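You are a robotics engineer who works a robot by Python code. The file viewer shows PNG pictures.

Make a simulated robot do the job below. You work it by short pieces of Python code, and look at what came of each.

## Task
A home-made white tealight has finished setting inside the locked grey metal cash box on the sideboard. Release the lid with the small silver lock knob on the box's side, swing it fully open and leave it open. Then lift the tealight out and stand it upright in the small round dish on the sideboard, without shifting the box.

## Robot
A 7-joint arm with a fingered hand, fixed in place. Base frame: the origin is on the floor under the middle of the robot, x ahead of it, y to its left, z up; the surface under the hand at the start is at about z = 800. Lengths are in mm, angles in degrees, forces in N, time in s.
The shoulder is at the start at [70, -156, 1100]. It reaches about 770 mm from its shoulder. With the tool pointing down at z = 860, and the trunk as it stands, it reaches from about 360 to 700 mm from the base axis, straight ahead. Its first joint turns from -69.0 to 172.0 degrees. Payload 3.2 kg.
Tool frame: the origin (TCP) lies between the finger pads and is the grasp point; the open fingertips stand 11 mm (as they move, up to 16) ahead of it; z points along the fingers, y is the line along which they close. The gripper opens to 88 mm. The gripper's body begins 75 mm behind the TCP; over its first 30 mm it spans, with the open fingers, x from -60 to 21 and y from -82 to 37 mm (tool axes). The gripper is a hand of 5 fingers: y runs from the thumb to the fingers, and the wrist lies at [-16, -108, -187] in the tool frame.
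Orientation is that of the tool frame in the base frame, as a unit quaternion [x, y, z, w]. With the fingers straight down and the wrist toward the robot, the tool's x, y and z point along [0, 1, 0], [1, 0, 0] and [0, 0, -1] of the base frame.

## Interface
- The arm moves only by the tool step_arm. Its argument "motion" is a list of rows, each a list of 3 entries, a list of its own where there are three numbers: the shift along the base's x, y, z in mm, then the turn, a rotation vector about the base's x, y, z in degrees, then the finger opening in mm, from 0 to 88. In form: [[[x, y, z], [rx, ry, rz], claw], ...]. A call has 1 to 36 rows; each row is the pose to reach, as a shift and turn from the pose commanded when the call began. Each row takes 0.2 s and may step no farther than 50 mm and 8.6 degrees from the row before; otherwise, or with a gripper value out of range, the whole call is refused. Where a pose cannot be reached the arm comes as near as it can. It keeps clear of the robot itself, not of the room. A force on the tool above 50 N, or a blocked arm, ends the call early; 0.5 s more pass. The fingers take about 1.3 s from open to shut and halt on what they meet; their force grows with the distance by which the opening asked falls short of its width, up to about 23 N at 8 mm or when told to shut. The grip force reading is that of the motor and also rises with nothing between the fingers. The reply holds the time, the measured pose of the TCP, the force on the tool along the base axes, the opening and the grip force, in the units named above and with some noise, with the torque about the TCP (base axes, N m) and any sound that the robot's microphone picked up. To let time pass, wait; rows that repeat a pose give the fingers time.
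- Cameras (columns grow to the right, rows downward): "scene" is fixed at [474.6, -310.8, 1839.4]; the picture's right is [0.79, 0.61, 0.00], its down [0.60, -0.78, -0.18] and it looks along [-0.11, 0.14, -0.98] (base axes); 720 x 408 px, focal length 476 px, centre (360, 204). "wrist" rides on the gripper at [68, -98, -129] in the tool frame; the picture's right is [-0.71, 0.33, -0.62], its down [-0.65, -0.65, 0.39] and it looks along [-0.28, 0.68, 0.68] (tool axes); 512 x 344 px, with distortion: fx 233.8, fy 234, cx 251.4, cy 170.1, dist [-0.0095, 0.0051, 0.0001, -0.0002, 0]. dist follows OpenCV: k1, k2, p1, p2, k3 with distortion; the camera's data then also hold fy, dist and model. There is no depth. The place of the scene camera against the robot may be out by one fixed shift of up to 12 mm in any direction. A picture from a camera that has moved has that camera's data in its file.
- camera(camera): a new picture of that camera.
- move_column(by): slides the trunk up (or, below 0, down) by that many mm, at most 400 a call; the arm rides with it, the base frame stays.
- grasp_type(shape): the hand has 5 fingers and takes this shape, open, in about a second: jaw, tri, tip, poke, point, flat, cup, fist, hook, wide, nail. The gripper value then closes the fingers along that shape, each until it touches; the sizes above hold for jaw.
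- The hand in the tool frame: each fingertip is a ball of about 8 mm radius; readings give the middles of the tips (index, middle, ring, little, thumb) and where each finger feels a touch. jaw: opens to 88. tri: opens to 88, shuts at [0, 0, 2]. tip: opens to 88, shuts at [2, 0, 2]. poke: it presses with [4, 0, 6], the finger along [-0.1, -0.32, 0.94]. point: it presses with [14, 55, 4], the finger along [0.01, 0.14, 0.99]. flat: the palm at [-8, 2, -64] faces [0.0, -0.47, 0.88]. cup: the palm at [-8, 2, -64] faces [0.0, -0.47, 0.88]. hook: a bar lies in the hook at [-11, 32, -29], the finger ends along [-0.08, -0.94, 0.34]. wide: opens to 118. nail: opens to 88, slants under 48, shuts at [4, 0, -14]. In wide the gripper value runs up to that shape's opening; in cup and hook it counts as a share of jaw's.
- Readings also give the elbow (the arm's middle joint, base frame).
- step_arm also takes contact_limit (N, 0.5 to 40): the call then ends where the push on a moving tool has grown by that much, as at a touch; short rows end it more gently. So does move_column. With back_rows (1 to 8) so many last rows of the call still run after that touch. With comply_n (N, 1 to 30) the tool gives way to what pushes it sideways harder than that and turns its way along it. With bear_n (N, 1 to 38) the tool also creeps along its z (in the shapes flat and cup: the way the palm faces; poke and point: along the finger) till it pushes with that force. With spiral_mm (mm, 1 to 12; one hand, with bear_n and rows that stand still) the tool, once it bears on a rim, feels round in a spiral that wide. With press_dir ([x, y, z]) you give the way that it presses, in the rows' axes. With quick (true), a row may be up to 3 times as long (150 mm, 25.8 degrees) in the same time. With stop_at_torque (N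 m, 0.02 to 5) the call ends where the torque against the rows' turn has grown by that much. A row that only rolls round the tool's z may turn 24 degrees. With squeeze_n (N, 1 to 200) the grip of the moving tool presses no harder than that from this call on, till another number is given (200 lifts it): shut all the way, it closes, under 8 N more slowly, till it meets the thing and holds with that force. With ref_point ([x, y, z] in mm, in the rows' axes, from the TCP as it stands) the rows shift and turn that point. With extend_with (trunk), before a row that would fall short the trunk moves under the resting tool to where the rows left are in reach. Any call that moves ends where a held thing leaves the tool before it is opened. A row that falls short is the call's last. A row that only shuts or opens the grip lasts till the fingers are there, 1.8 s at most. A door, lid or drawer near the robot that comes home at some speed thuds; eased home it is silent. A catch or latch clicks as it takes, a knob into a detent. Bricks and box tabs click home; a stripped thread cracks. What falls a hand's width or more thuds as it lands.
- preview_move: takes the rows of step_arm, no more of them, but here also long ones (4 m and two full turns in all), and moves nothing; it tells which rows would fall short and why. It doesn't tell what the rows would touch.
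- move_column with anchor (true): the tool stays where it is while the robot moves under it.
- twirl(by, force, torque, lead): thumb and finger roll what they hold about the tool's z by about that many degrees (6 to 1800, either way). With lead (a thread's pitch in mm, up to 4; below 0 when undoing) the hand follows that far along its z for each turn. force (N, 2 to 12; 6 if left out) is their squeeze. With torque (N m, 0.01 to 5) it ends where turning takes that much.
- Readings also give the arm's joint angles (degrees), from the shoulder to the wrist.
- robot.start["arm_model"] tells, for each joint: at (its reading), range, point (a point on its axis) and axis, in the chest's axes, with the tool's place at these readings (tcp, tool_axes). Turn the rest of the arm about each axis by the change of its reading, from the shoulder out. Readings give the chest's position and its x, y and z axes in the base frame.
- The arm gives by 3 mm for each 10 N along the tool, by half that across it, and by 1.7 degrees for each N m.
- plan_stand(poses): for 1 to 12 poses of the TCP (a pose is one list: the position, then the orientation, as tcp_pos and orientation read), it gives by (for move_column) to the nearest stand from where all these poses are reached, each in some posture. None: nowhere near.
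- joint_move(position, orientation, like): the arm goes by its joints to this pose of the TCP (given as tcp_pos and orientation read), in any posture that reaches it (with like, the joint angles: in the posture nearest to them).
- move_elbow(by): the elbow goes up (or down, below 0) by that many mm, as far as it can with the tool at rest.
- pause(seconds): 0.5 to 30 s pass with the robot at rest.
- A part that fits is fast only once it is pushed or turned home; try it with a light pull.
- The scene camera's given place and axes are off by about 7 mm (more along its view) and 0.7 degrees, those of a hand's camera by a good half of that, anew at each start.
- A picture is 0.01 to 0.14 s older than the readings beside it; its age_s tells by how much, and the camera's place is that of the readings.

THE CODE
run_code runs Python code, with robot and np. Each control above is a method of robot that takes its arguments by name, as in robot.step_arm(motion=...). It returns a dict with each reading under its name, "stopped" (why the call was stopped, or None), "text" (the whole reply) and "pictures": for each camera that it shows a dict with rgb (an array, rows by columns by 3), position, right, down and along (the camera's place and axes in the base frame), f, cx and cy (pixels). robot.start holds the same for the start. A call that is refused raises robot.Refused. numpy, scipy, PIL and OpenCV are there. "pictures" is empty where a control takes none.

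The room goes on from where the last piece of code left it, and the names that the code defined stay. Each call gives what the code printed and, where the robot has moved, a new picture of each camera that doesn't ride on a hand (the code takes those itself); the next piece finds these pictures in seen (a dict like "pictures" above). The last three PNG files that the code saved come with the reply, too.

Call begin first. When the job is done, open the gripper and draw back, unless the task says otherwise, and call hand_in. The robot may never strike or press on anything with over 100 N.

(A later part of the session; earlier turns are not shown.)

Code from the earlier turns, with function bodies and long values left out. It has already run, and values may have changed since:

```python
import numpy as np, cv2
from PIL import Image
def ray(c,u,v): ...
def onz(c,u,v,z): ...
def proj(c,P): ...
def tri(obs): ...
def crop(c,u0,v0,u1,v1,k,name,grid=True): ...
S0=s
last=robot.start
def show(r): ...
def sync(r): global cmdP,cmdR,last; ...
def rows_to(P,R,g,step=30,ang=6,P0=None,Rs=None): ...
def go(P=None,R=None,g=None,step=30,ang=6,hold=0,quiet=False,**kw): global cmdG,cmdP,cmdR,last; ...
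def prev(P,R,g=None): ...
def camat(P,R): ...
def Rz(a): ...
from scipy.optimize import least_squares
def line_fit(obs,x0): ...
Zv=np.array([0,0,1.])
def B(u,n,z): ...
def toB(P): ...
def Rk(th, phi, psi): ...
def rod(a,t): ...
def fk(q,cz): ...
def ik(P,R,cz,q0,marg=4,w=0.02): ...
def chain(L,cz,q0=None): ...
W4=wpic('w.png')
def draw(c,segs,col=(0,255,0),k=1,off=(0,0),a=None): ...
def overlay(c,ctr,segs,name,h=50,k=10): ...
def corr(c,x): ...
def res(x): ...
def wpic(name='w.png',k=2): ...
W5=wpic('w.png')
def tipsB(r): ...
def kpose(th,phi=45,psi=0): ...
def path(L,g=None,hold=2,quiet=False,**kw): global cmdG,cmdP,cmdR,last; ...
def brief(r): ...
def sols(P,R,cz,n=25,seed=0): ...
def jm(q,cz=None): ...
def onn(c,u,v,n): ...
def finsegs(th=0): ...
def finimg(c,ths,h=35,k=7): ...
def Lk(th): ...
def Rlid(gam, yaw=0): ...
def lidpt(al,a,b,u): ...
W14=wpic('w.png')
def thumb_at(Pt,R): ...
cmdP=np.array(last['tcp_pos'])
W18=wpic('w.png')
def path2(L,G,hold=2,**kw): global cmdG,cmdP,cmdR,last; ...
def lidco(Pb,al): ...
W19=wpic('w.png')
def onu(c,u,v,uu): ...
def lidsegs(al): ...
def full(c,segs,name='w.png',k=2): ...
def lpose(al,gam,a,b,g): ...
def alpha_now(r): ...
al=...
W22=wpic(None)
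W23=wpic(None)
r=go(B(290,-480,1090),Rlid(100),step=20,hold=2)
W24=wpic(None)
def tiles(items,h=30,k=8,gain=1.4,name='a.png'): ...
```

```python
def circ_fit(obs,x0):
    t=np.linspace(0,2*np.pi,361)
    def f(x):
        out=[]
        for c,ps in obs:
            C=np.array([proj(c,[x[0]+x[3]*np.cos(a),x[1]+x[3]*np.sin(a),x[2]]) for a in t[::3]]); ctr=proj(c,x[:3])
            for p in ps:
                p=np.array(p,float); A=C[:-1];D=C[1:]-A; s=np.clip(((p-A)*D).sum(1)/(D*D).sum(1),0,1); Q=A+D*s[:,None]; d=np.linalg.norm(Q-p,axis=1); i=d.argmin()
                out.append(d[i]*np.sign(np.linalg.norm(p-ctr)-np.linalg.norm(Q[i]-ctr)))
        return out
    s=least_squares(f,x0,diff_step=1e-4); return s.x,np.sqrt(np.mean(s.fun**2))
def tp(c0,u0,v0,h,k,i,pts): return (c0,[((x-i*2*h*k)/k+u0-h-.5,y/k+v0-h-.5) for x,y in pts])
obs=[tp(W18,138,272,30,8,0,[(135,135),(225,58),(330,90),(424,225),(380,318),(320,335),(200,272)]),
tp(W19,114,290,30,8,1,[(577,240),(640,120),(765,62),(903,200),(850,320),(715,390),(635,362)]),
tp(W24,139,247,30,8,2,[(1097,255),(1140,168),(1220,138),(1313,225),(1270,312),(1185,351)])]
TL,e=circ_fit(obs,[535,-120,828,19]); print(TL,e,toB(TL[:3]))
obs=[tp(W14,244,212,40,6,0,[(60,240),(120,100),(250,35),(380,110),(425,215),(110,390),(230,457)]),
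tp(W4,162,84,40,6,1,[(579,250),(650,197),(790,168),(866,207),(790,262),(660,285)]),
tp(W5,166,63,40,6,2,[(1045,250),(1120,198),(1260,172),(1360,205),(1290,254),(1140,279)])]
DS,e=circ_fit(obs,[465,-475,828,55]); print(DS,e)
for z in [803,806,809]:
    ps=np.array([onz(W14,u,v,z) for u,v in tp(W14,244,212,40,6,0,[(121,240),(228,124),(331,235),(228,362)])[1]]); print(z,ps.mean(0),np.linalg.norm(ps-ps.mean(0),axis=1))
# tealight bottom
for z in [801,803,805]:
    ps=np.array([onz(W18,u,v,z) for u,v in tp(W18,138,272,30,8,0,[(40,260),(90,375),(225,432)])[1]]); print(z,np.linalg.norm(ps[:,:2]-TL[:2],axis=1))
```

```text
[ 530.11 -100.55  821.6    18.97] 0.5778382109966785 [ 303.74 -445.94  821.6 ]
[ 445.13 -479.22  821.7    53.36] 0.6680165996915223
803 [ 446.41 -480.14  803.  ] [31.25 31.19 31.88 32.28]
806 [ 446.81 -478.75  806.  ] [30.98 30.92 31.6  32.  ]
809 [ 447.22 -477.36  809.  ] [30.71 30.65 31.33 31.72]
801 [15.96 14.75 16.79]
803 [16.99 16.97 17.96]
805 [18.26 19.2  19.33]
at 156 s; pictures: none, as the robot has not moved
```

```python
RT=Rlid(90)
print(robot.plan_stand(poses=[[530.,-100.,819.]+list(map(float,RT.as_quat())),[445.5,-479.5,819.]+list(map(float,RT.as_quat())),[445.5,-479.5,930.]+list(map(float,RT.as_quat()))])['text'])
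r=go(B(303,-435,1060),RT,58,step=20,hold=0,quiet=True)
r=go(B(303.7,-446,880),RT,58,step=15,hold=2); print(r['fingertips'])
def circ(c,r,n=24):
    t=np.linspace(0,2*np.pi,n+1); P=[np.array(c)+[r*np.cos(a),r*np.sin(a),0] for a in t]; return list(zip(P[:-1],P[1:]))
W25=wpic('w.png'); overlay(W25,TL[:3],circ(TL[:3],19),'a.png',h=50,k=8)
```

```text
by: 0.0
t 160.6 pos [530.4, -100.6, 881.5] q [0.924, 0.383, 0.001, 0.0] F [-0.5, 0.3, -0.1] T [-0.01, -0.03, -0.03] open 59.5 gf 0.1 stop None
  J [135.2, 21.6, 40.6, 102.4, 90.9, 69.6, -66.8] elbow [252.3, -226.2, 1202.6] chest [0.6, -0.7, 1049.0]
   mean force: [-0.03, 0.07, -0.14] | joints allow a turn about the tool's z of: [90.0, -80.0]
  err 1.5 0.1
[[9.1, 35.8, 1.5], [-9.4, 36.8, 2.4], [-28.3, -3.9, -47.2], [-41.4, -6.7, -52.4], [-0.2, -38.4, 1.2]]
at 161 s; pictures: scene, w.png, a.png
```

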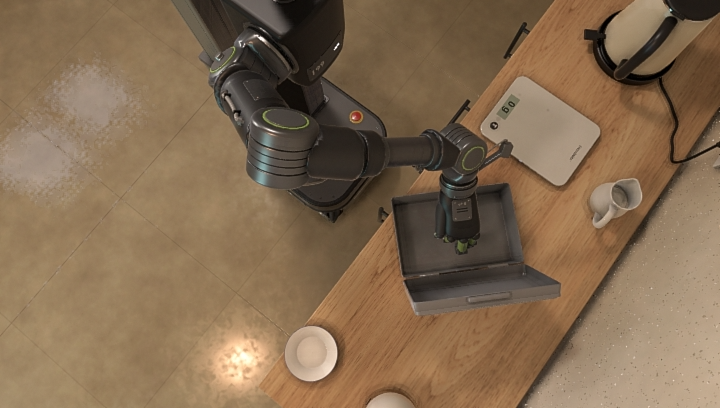

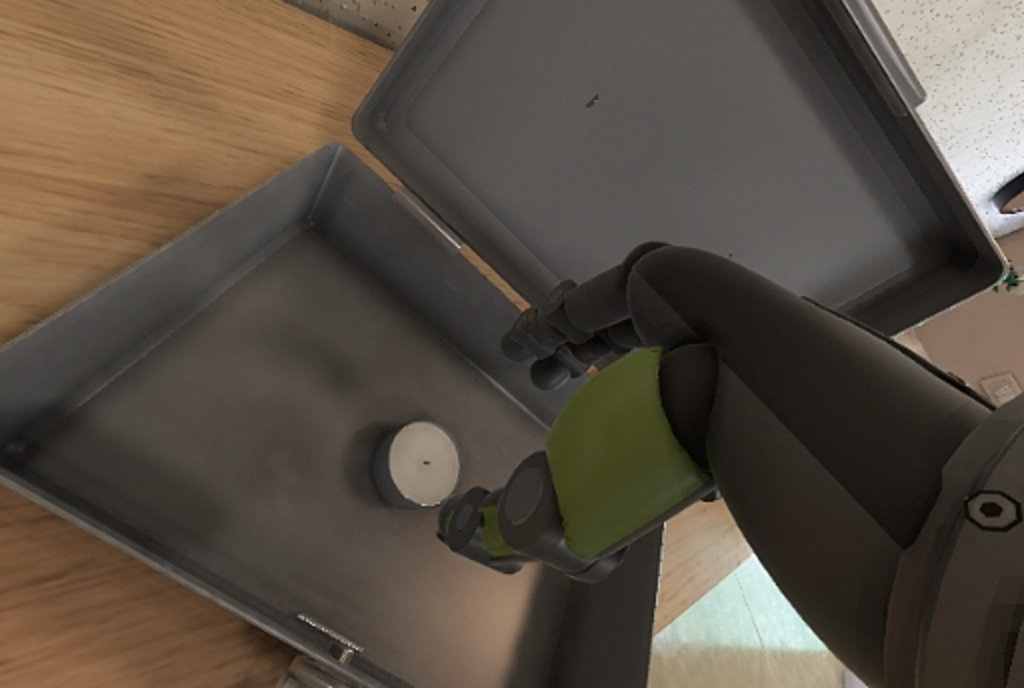

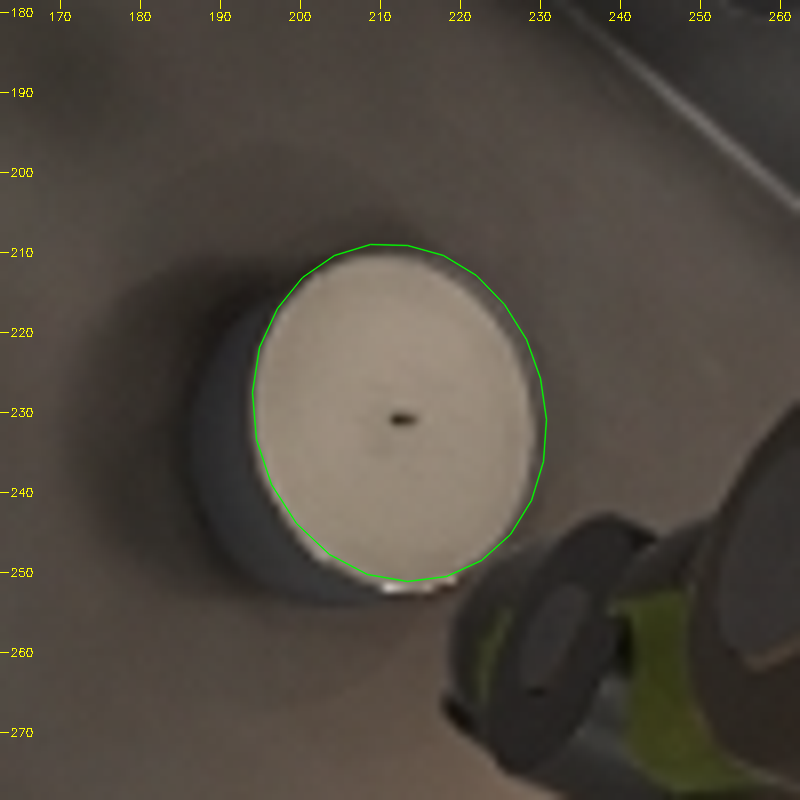

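```python
cmdP=np.array(last['tcp_pos'])
r=go(B(303.5,-445.7,835),RT,58,step=10,hold=2,contact_limit=3,quiet=True); brief(r)
cmdP=np.array(last['tcp_pos'])
r=go(B(303.5,-445.7,817.5),RT,58,step=3,hold=2,contact_limit=2,quiet=True); brief(r); print(tipsB(r)[[0,1,4]])
W26=wpic('w.png'); overlay(W26,TL[:3],circ(TL[:3],19),'a.png',h=60,k=8)
```

```text
posB [ 302.5  -446.47  832.9 ] F(u,n,z) [-0.35 -0.35  0.8 ] T(u,n,z) [0.01 0.03 0.01] open 59.5 gf 0.0 ['mean force: [0.07, 0.05, -0.47]']
  posB [ 304.62 -445.05  817.8 ] F(u,n,z) [-0.35  0.35 -0.4 ] T(u,n,z) [-0.01 -0.03 -0.01] open 59.5 gf 0.0 ['mean force: [0.34, -0.44, -0.17]']
[[ 313.74 -480.85  816.34]
 [ 295.24 -481.86  815.41]
 [ 304.4  -406.65  816.57]]
at 165 s; pictures: scene, w.png, a.png
```

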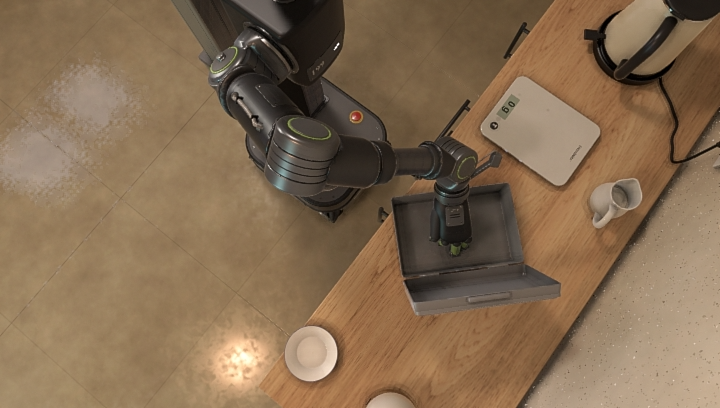

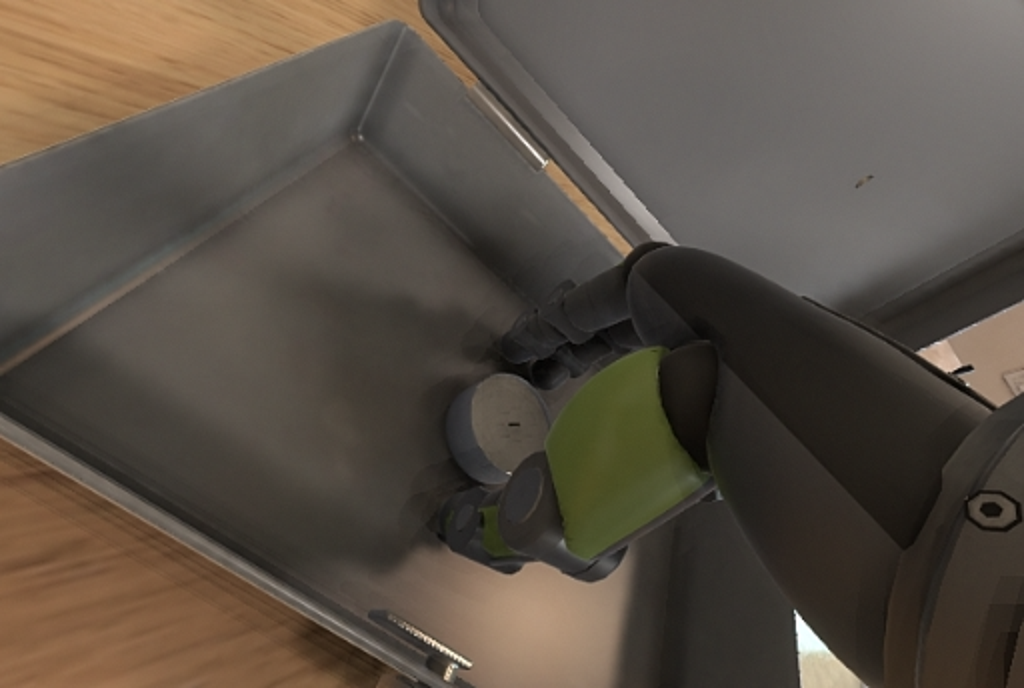

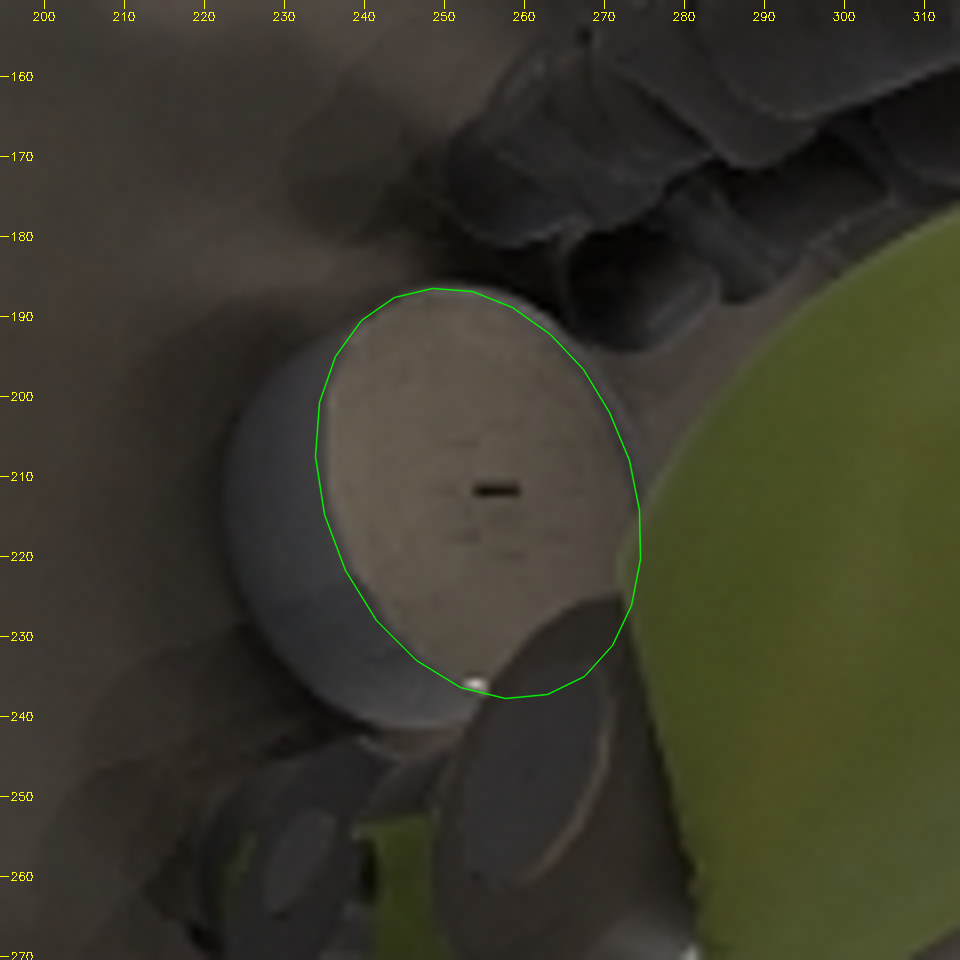

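```python
cmdP=np.array(last['tcp_pos'])
r=go(B(303.6,-446.2,817.5),RT,46,hold=2,quiet=True); brief(r)
r=go(g=0,hold=4,squeeze_n=6,quiet=True); brief(r); print(tipsB(r)[[0,1,4]]); Pgrip=np.array(r['tcp_pos'])
W27=wpic(None)
r=go(cmdP+Zv*25,step=5,hold=2,quiet=True); brief(r)
W28=wpic('w.png'); tiles([(W27,255,215),(W28,255,215)],h=45,k=7,gain=1.6)
```

```text
posB [ 302.43 -447.25  818.6 ] F(u,n,z) [ 0.    0.42 -0.5 ] T(u,n,z) [ 0.01 -0.01 -0.02] open 41.9 gf 0.1 ['mean force: [-0.09, 0.04, 0.0]']
  posB [ 302.43 -447.1   818.6 ] F(u,n,z) [-0.64  0.92  0.2 ] T(u,n,z) [0.01 0.03 0.  ] open 31.3 gf 5.4 ['mean force: [0.15, -0.01, 0.1]', 'touch: [[7.9, 18.1, -0.9], [-8.1, 18.4, 2.9], -, -, [0.1, -17.7, 3.3]]']
[[ 312.15 -471.7   815.84]
 [ 294.35 -470.81  815.3 ]
 [ 302.82 -422.01  815.88]]
  posB [ 303.91 -446.89  841.  ] F(u,n,z) [-0.   -0.42 -0.4 ] T(u,n,z) [0.   0.01 0.02] open 32.0 gf 6.8 ['mean force: [0.02, -0.15, 0.07]', 'touch: [[7.9, 18.9, -0.1], [-7.5, 18.0, 3.2], -, -, [0.4, -18.4, 2.2]]']
at 169 s; pictures: scene, w.png, a.png
```

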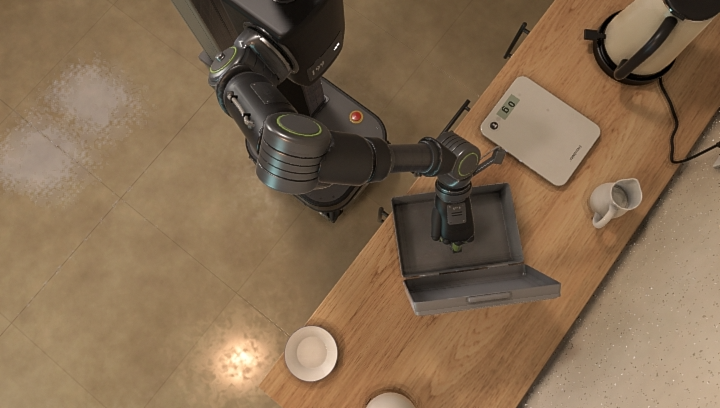

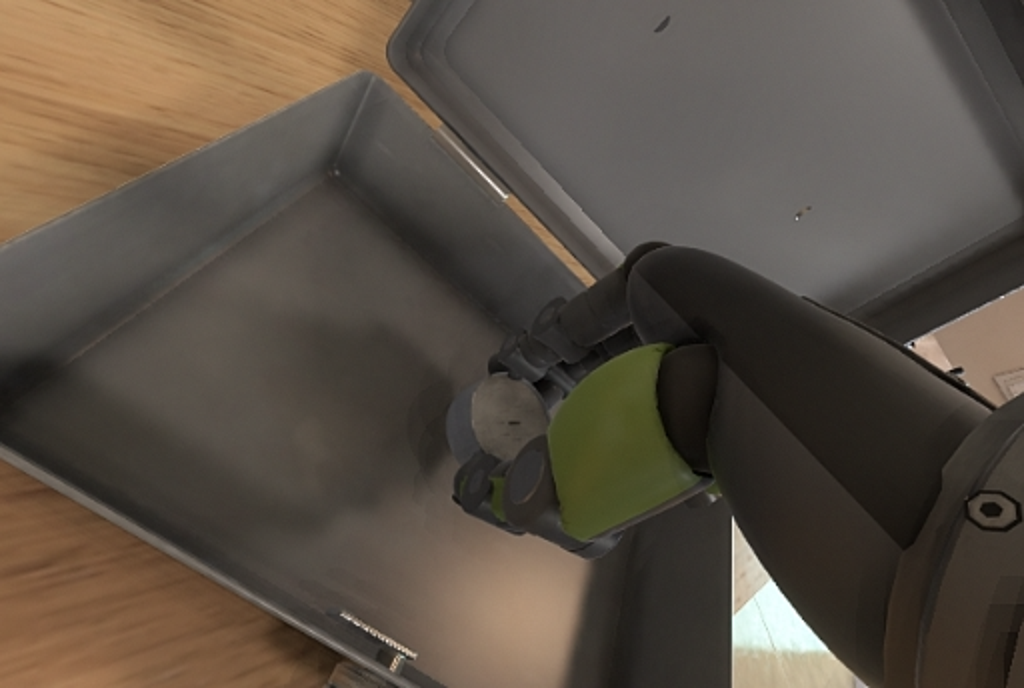

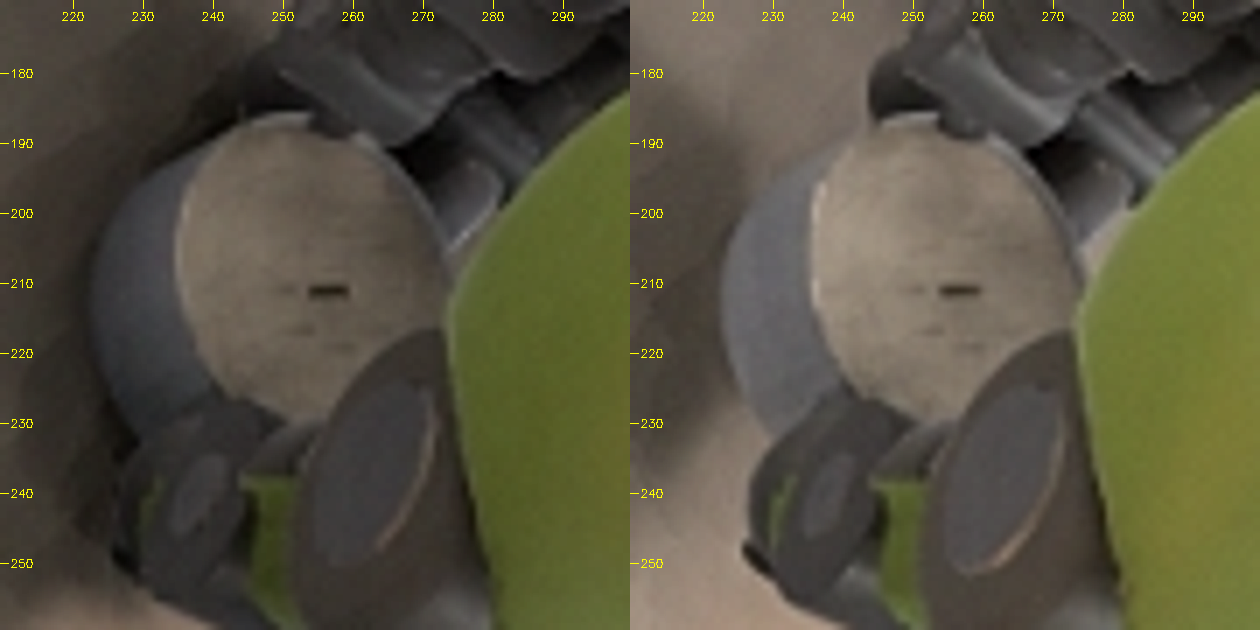

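```python
r=go(B(303.6,-440,920),step=12,quiet=True); brief(r)
prev(B(105,-475,920),RT,0)
r=go(B(105,-475,920),step=15,quiet=True); brief(r); print(r['joint angles'])
prev((445.5,-479.5,900),RT,0)
r=go((445.5,-479.5,900),step=15,hold=2); 
W29=wpic(None); full(W29,circ(DS[:3],DS[3])+circ([446.5,-479.7,804],31))
```

```text
posB [ 302.57 -441.16  919.1 ] F(u,n,z) [0.42 0.   0.3 ] T(u,n,z) [-0.01 -0.03  0.04] open 32.0 gf 6.2 ['touch: [[8.1, 17.5, 0.1], [-7.2, 17.9, 3.3], -, -, [0.0, -18.0, 2.1]]']
every row is in reach
fingertips at the last pose, as now bent (base frame): [[432.0, -272.0, 917.0], [420.0, -285.0, 917.0], [388.0, -280.0, 975.0], [377.0, -289.0, 979.0], [392.0, -245.0, 918.0]]
  posB [ 104.72 -476.52  920.3 ] F(u,n,z) [ 0.07  0.35 -0.7 ] T(u,n,z) [ 0.04 -0.01  0.02] open 32.2 gf 5.4 ['touch: [[8.5, 18.3, 0.2], [-7.4, 17.8, 2.4], -, -, [1.1, -17.4, 1.3]]']
[159.9, 86.2, 33.2, 135.9, 64.7, 97.2, -91.4]
every row is in reach
fingertips at the last pose, as now bent (base frame): [[468.0, -490.0, 897.0], [455.0, -503.0, 897.0], [424.0, -499.0, 955.0], [412.0, -507.0, 960.0], [428.0, -462.0, 898.0]]
t 178.8 pos [444.0, -480.3, 902.3] q [0.923, 0.384, -0.001, 0.0] F [-0.8, -0.7, 0.2] T [0.05, 0.03, 0.0] open 32.2 gf 5.8 stop None
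  J [149.2, 104.4, 46.4, 103.6, 54.0, 81.5, -134.1] elbow [64.7, -402.3, 1001.1] chest [-0.0, -2.6, 1052.1]
   mean force: [0.21, -0.21, -0.22] | touch: [[7.9, 17.8, -0.6], [-7.3, 18.5, 2.5], -, -, [0.1, -18.2, 2.3]] | joints allow a turn about the tool's z of: [120.0, -30.0]
  err 2.9 0.2
at 179 s; pictures: scene, w.png
```

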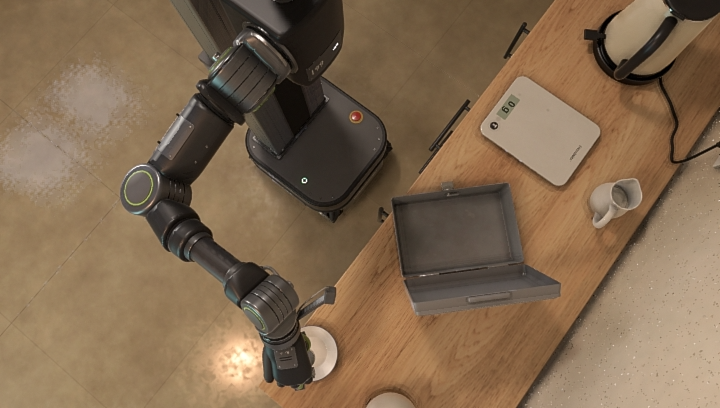

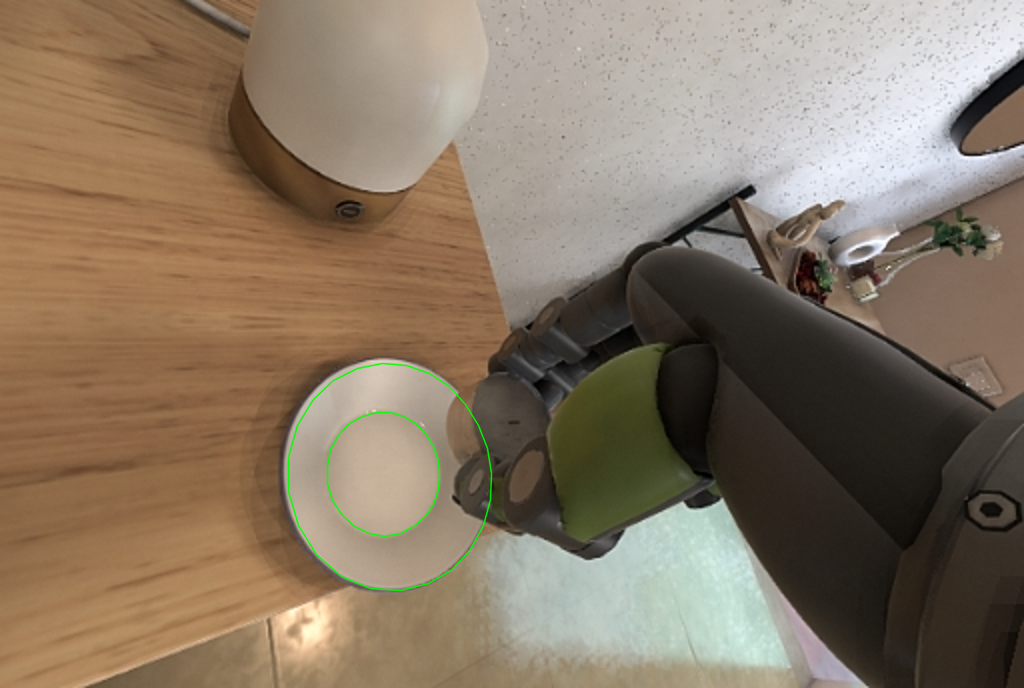

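```python
cmdP=np.array(last['tcp_pos'])
r=go((446.6,-479.2,835),step=10,hold=2,contact_limit=3,quiet=True); print(r['tcp_pos']); brief(r)
W30=wpic(None); full(W30,circ(DS[:3],DS[3])+circ([446.5,-479.7,804],31),'a.png')
cmdP=np.array(last['tcp_pos'])
r=go((446.6,-479.2,824),step=3,hold=2,contact_limit=2,quiet=True); print(r['tcp_pos']); brief(r)
if not r['stopped']:
    r=go(cmdP-Zv*11,step=0.7,hold=2,contact_limit=1.5); brief(r)
W31=wpic('w.png')
```

```text
[447.1, -478.5, 832.5]
  posB [ -22.2 -654.5  832.5] F(u,n,z) [0.14 0.14 0.2 ] T(u,n,z) [-0.01  0.03 -0.03] open 31.0 gf 6.5 ['mean force: [-0.17, 0.09, 0.04]', 'touch: [[8.2, 18.1, -0.7], [-7.2, 18.3, 3.2], -, -, [-0.7, -17.5, 2.2]]']
[448.7, -480.3, 824.7]
  posB [ -22.34 -656.9   824.7 ] F(u,n,z) [-0.21  0.49 -0.1 ] T(u,n,z) [-0.01  0.01  0.  ] open 31.0 gf 6.1 ['mean force: [-0.15, -0.22, -0.15]', 'touch: [[8.0, 17.0, 0.3], [-7.7, 17.8, 3.2], -, -, [0.2, -17.8, 1.9]]']
t 185.1 pos [447.9, -478.9, 822.0] q [0.923, 0.384, -0.001, 0.0] F [0.5, -0.3, 0.1] T [0.02, 0.0, 0.01] open 31.4 gf 6.5 stop stopped in row 7: the force on the tool changed by as much as was asked; the commanded pose now lies on the row's line, as far along as the tool got
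  J [144.2, 106.2, 37.9, 102.8, 49.0, 69.5, -128.1] elbow [58.3, -400.4, 994.8] chest [-0.1, -2.6, 1052.1]
   touch: [[8.0, 17.3, -0.5], [-6.4, 17.7, 2.6], -, -, [0.4, -18.6, 1.9]] | joints allow a turn about the tool's z of: [120.0, -30.0] | stopped in row 7: the force on the tool changed by as much as was asked; the commanded pose now lies on the row's line, as far along as the tool got
  err 9.1 0.2
  posB [ -21.92 -655.35  822.  ] F(u,n,z) [ 0.14 -0.57  0.1 ] T(u,n,z) [ 0.01 -0.01  0.01] open 31.4 gf 6.5 ['touch: [[8.0, 17.3, -0.5], [-6.4, 17.7, 2.6], -, -, [0.4, -18.6, 1.9]]']
at 185 s; pictures: scene, a.png, w.png
```

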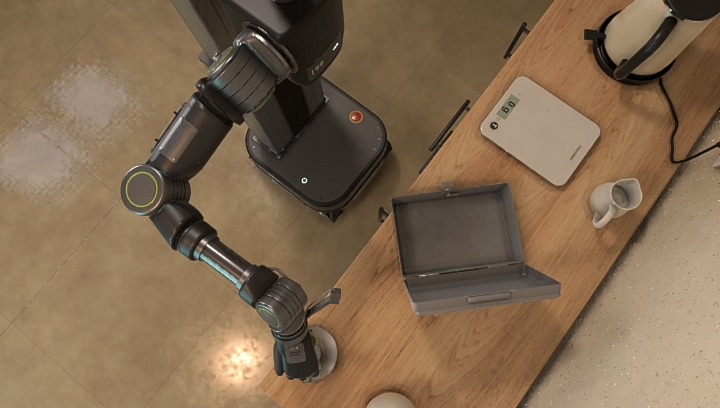

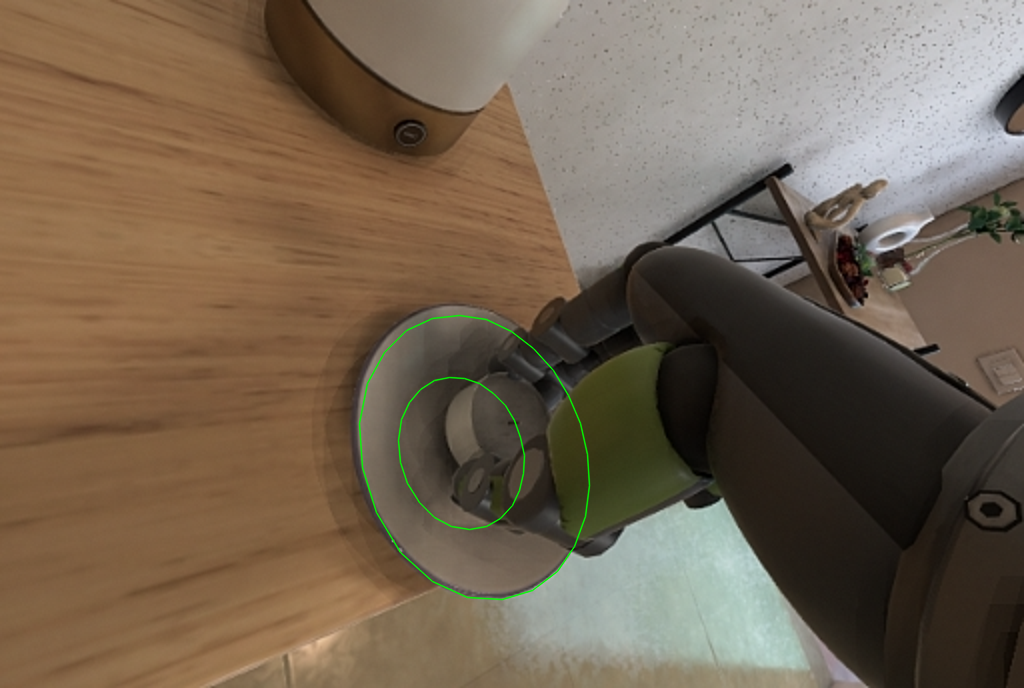

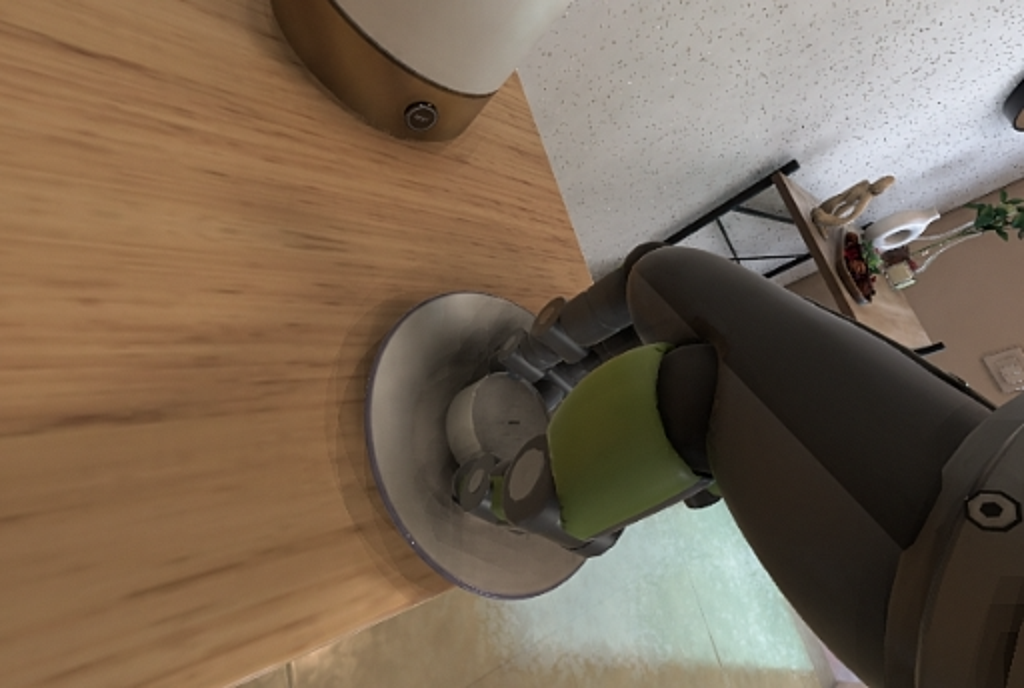

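```python
for i in range(7):
    r=go(cmdP-Zv*1.0,hold=4,quiet=True); print(r['tcp_pos'],r.get('mean force'),r['opening'],r['grasp_force'])
    if r['stopped'] or r['mean force'][2]>0.9: break
W32=wpic('w.png'); tiles([(W28,255,215),(W32,255,215)],h=45,k=7,gain=1.5)
```

```text
[447.8, -478.7, 821.5] [-0.19, 0.61, 1.47] 31.4 6.5
at 186 s; pictures: scene, w.png, a.png
```

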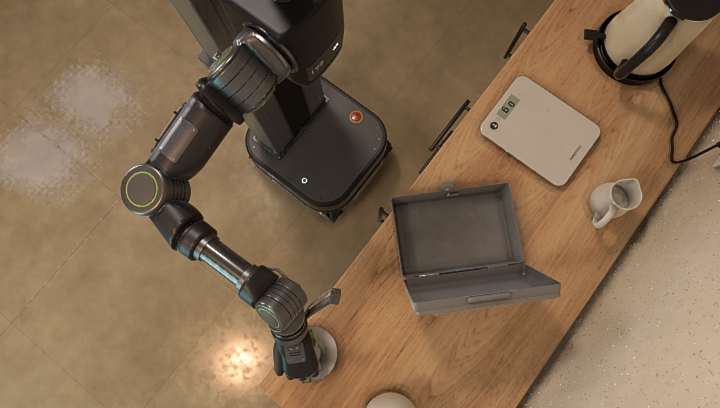

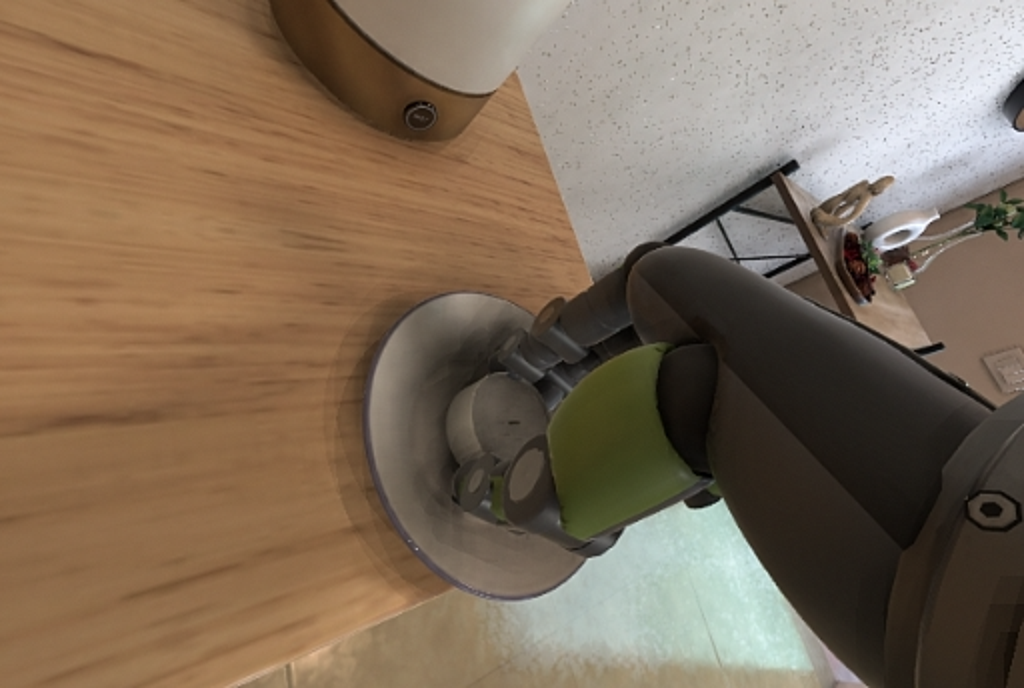

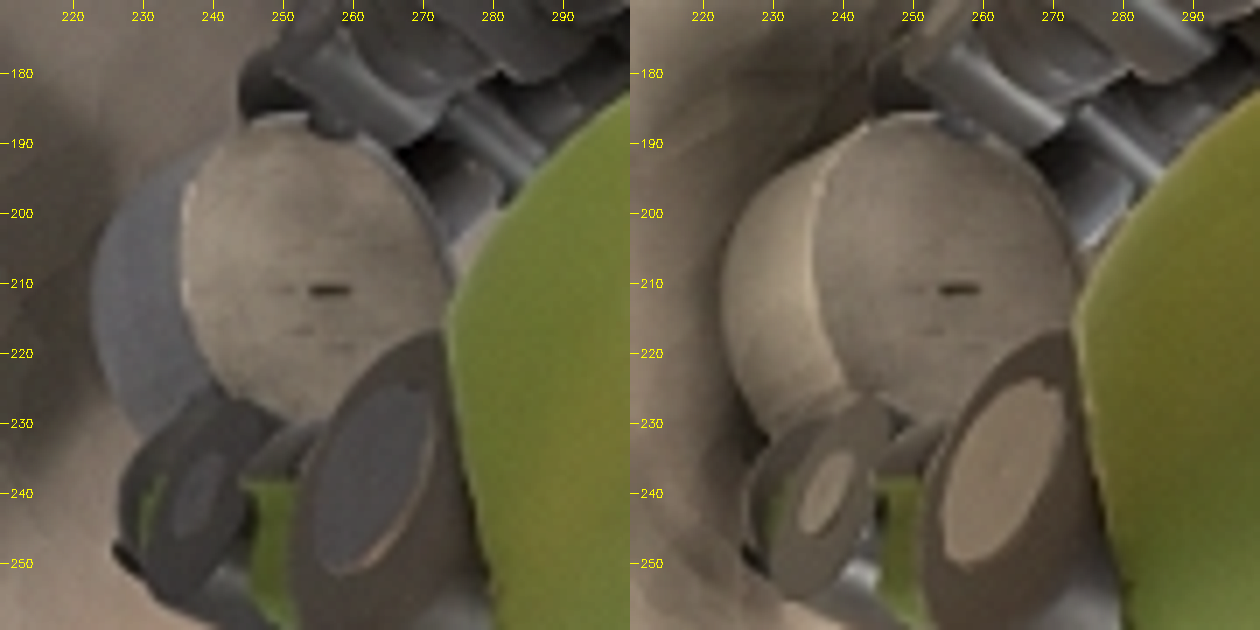

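```python
r=go(g=45,hold=4,quiet=True); brief(r); print(r['fingertips'])
r=go(cmdP+Zv*30,step=5,hold=1,quiet=True); brief(r)
r=go(cmdP+Zv*60,g=70,step=12,hold=2,quiet=True); brief(r)
W33=wpic(None); full(W33,circ(DS[:3],DS[3]))
crop(W33,130,170,260,300,7,'a.png')
```

```text
posB [ -23.69 -656.12  820.  ] F(u,n,z) [-0.92 -0.92  1.1 ] T(u,n,z) [-0.02  0.02 -0.02] open 45.9 gf 0.1 ['mean force: [-0.32, 0.24, 1.27]', 'touch: [-, [-13.3, 35.1, 8.0], -, -, [4.0, -34.1, 9.5]]']
[[11.1, 28.7, 4.1], [-9.6, 28.8, 3.0], [-27.7, -4.2, -47.1], [-42.1, -5.9, -52.2], [0.6, -28.1, 1.4]]
  posB [ -23.97 -655.56  851.  ] F(u,n,z) [-0.49 -0.35  0.1 ] T(u,n,z) [-0.01 -0.    0.02] open 48.5 gf 0.0 []
  posB [ -24.68 -657.4   910.  ] F(u,n,z) [-0.64 -0.21  0.3 ] T(u,n,z) [-0.06 -0.03 -0.02] open 70.6 gf 0.1 ['mean force: [-0.43, 0.05, 0.34]']
at 192 s; pictures: scene, w.png, a.png
```

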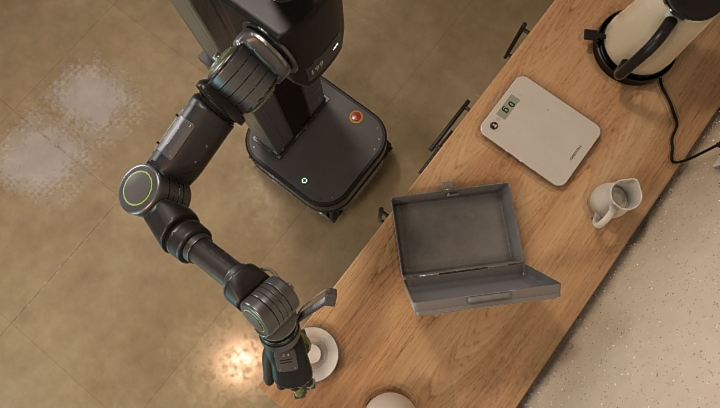

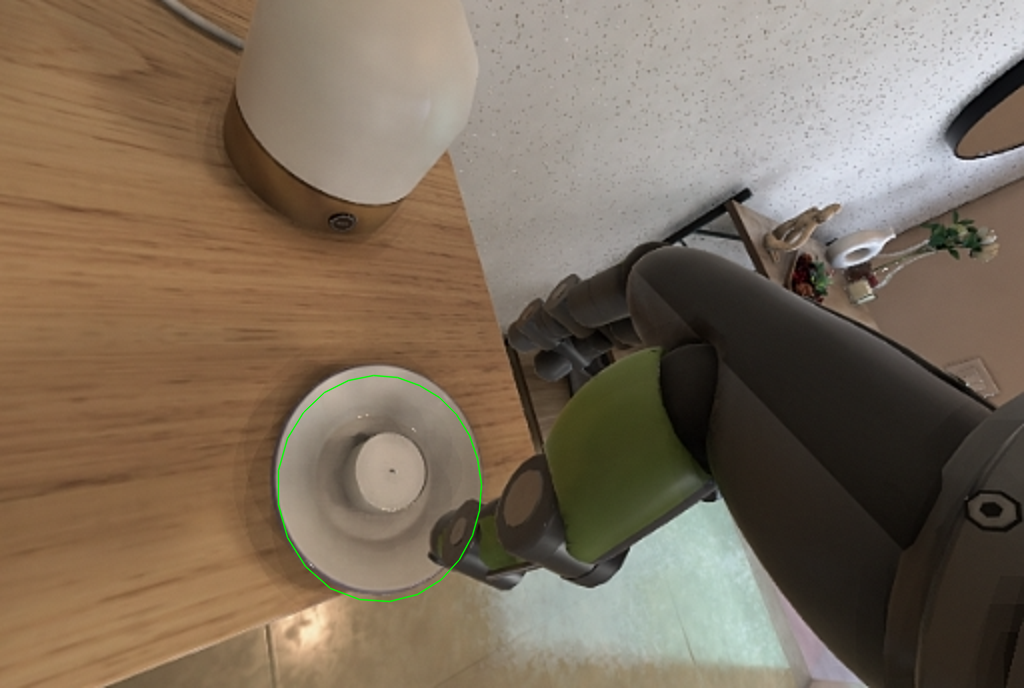

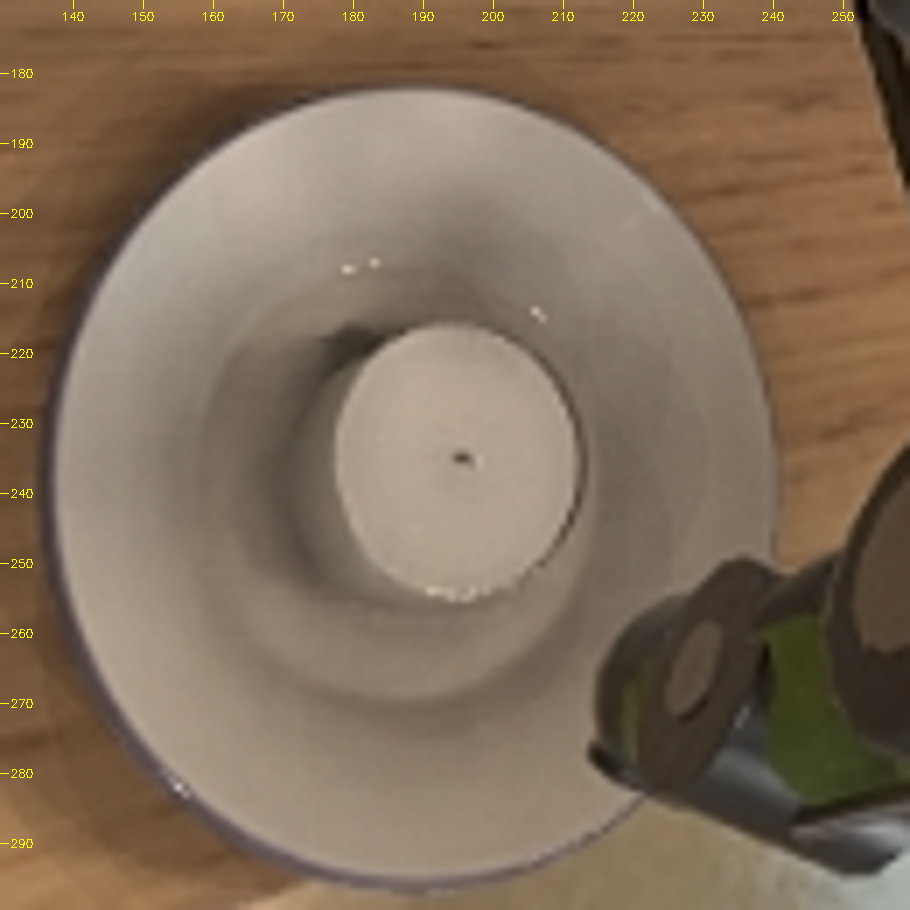

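```python
r=go(cmdP+Zv*110,g=88,step=20,quiet=True)
prev((400,-230,1130),RT,88)
r=go((400,-230,1130),step=20,hold=2)
r=robot.pause(seconds=2)
S1=robot.camera(camera='scene')['pictures']['scene']
W34=wpic(None)
rim=[B(179,-364,854),B(427,-364,854),B(427,-531,854),B(179,-531,854)]
full(W34,list(zip(rim,rim[1:]+rim[:1]))+lidsegs(105)+finsegs(90))
a=np.hstack([S0['rgb'][150:408,250:600],S1['rgb'][150:408,250:600]])
Image.fromarray(a).resize((1400,516),Image.BICUBIC).save('a.png')
```

```text
every row is in reach
fingertips at the last pose, as now bent (base frame): [[441.0, -260.0, 1131.0], [429.0, -274.0, 1127.0], [377.0, -248.0, 1177.0], [365.0, -256.0, 1183.0], [362.0, -193.0, 1128.0]]
t 197.3 pos [399.1, -231.6, 1129.7] q [0.923, 0.384, -0.001, 0.0] F [0.1, 0.3, 0.0] T [-0.03, -0.01, 0.02] open 85.9 gf 0.2 stop None
  J [153.5, 63.6, 72.3, 111.8, 90.8, 115.6, -99.9] elbow [136.3, -362.8, 1168.2] chest [-0.0, -1.4, 1051.6]
   mean force: [-0.02, 0.37, -0.03] | joints allow a turn about the tool's z of: [30.0, -70.0]
  err 1.9 0.0
at 199 s; pictures: scene, w.png, a.png
```

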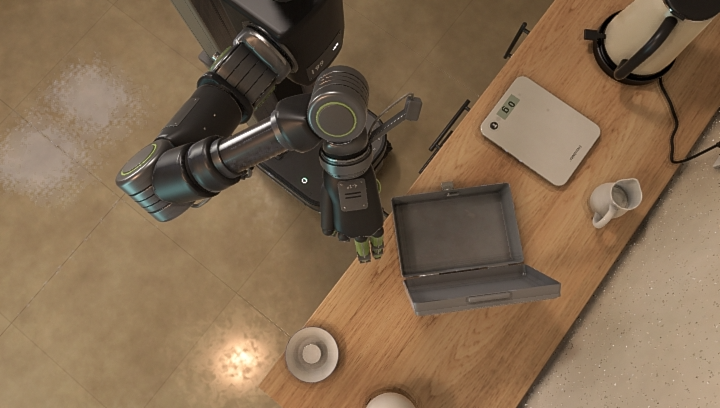

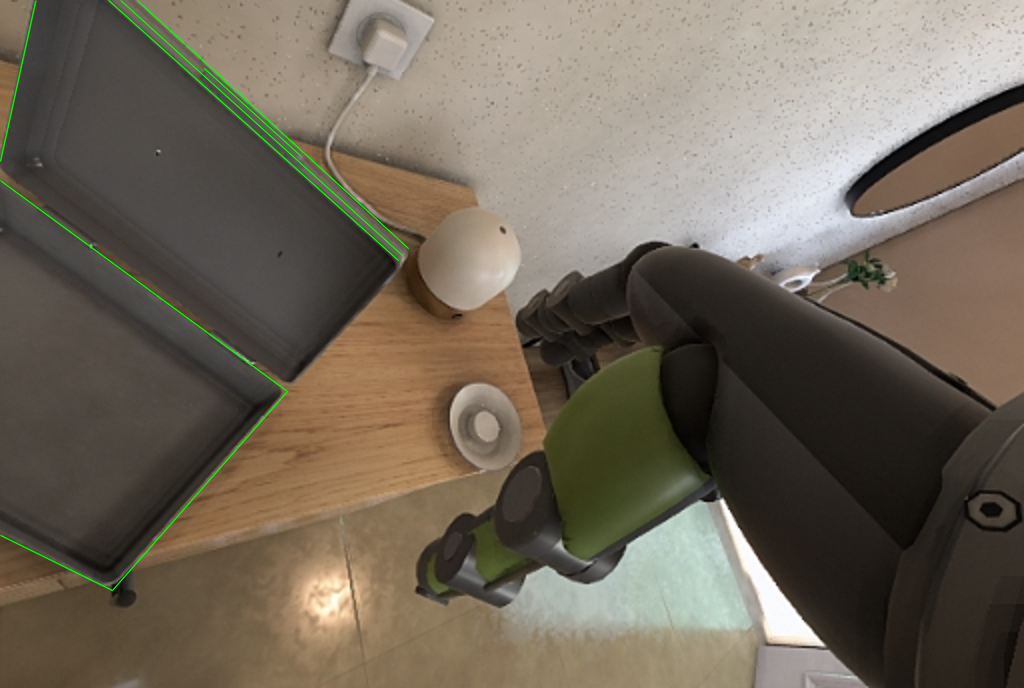

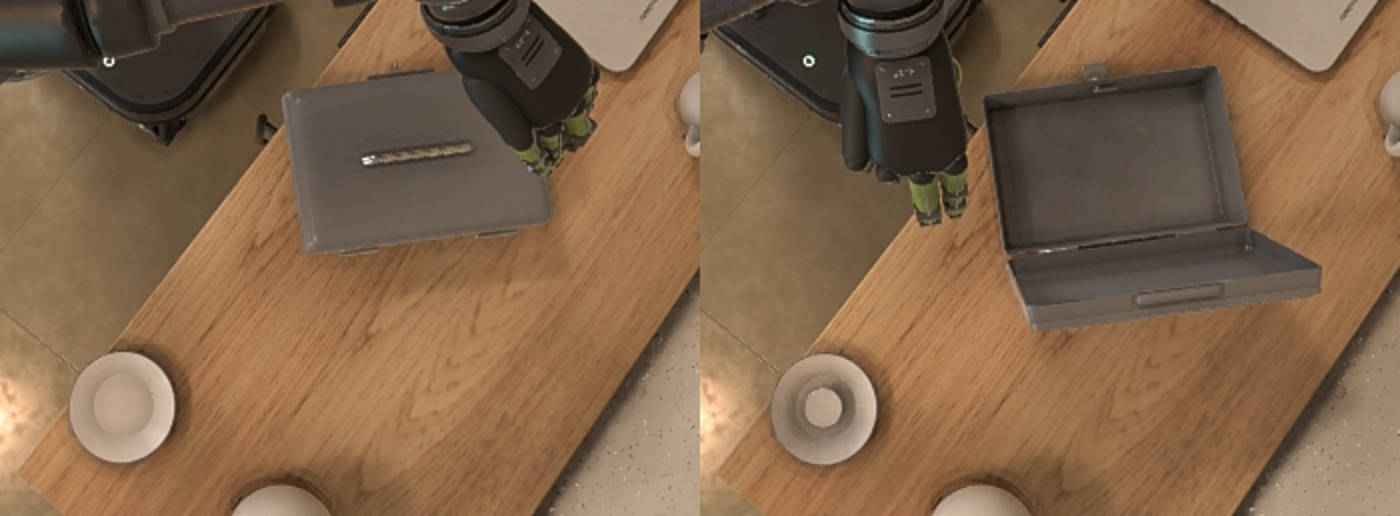

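Request:
hand_in()

```text
Handed in.
```

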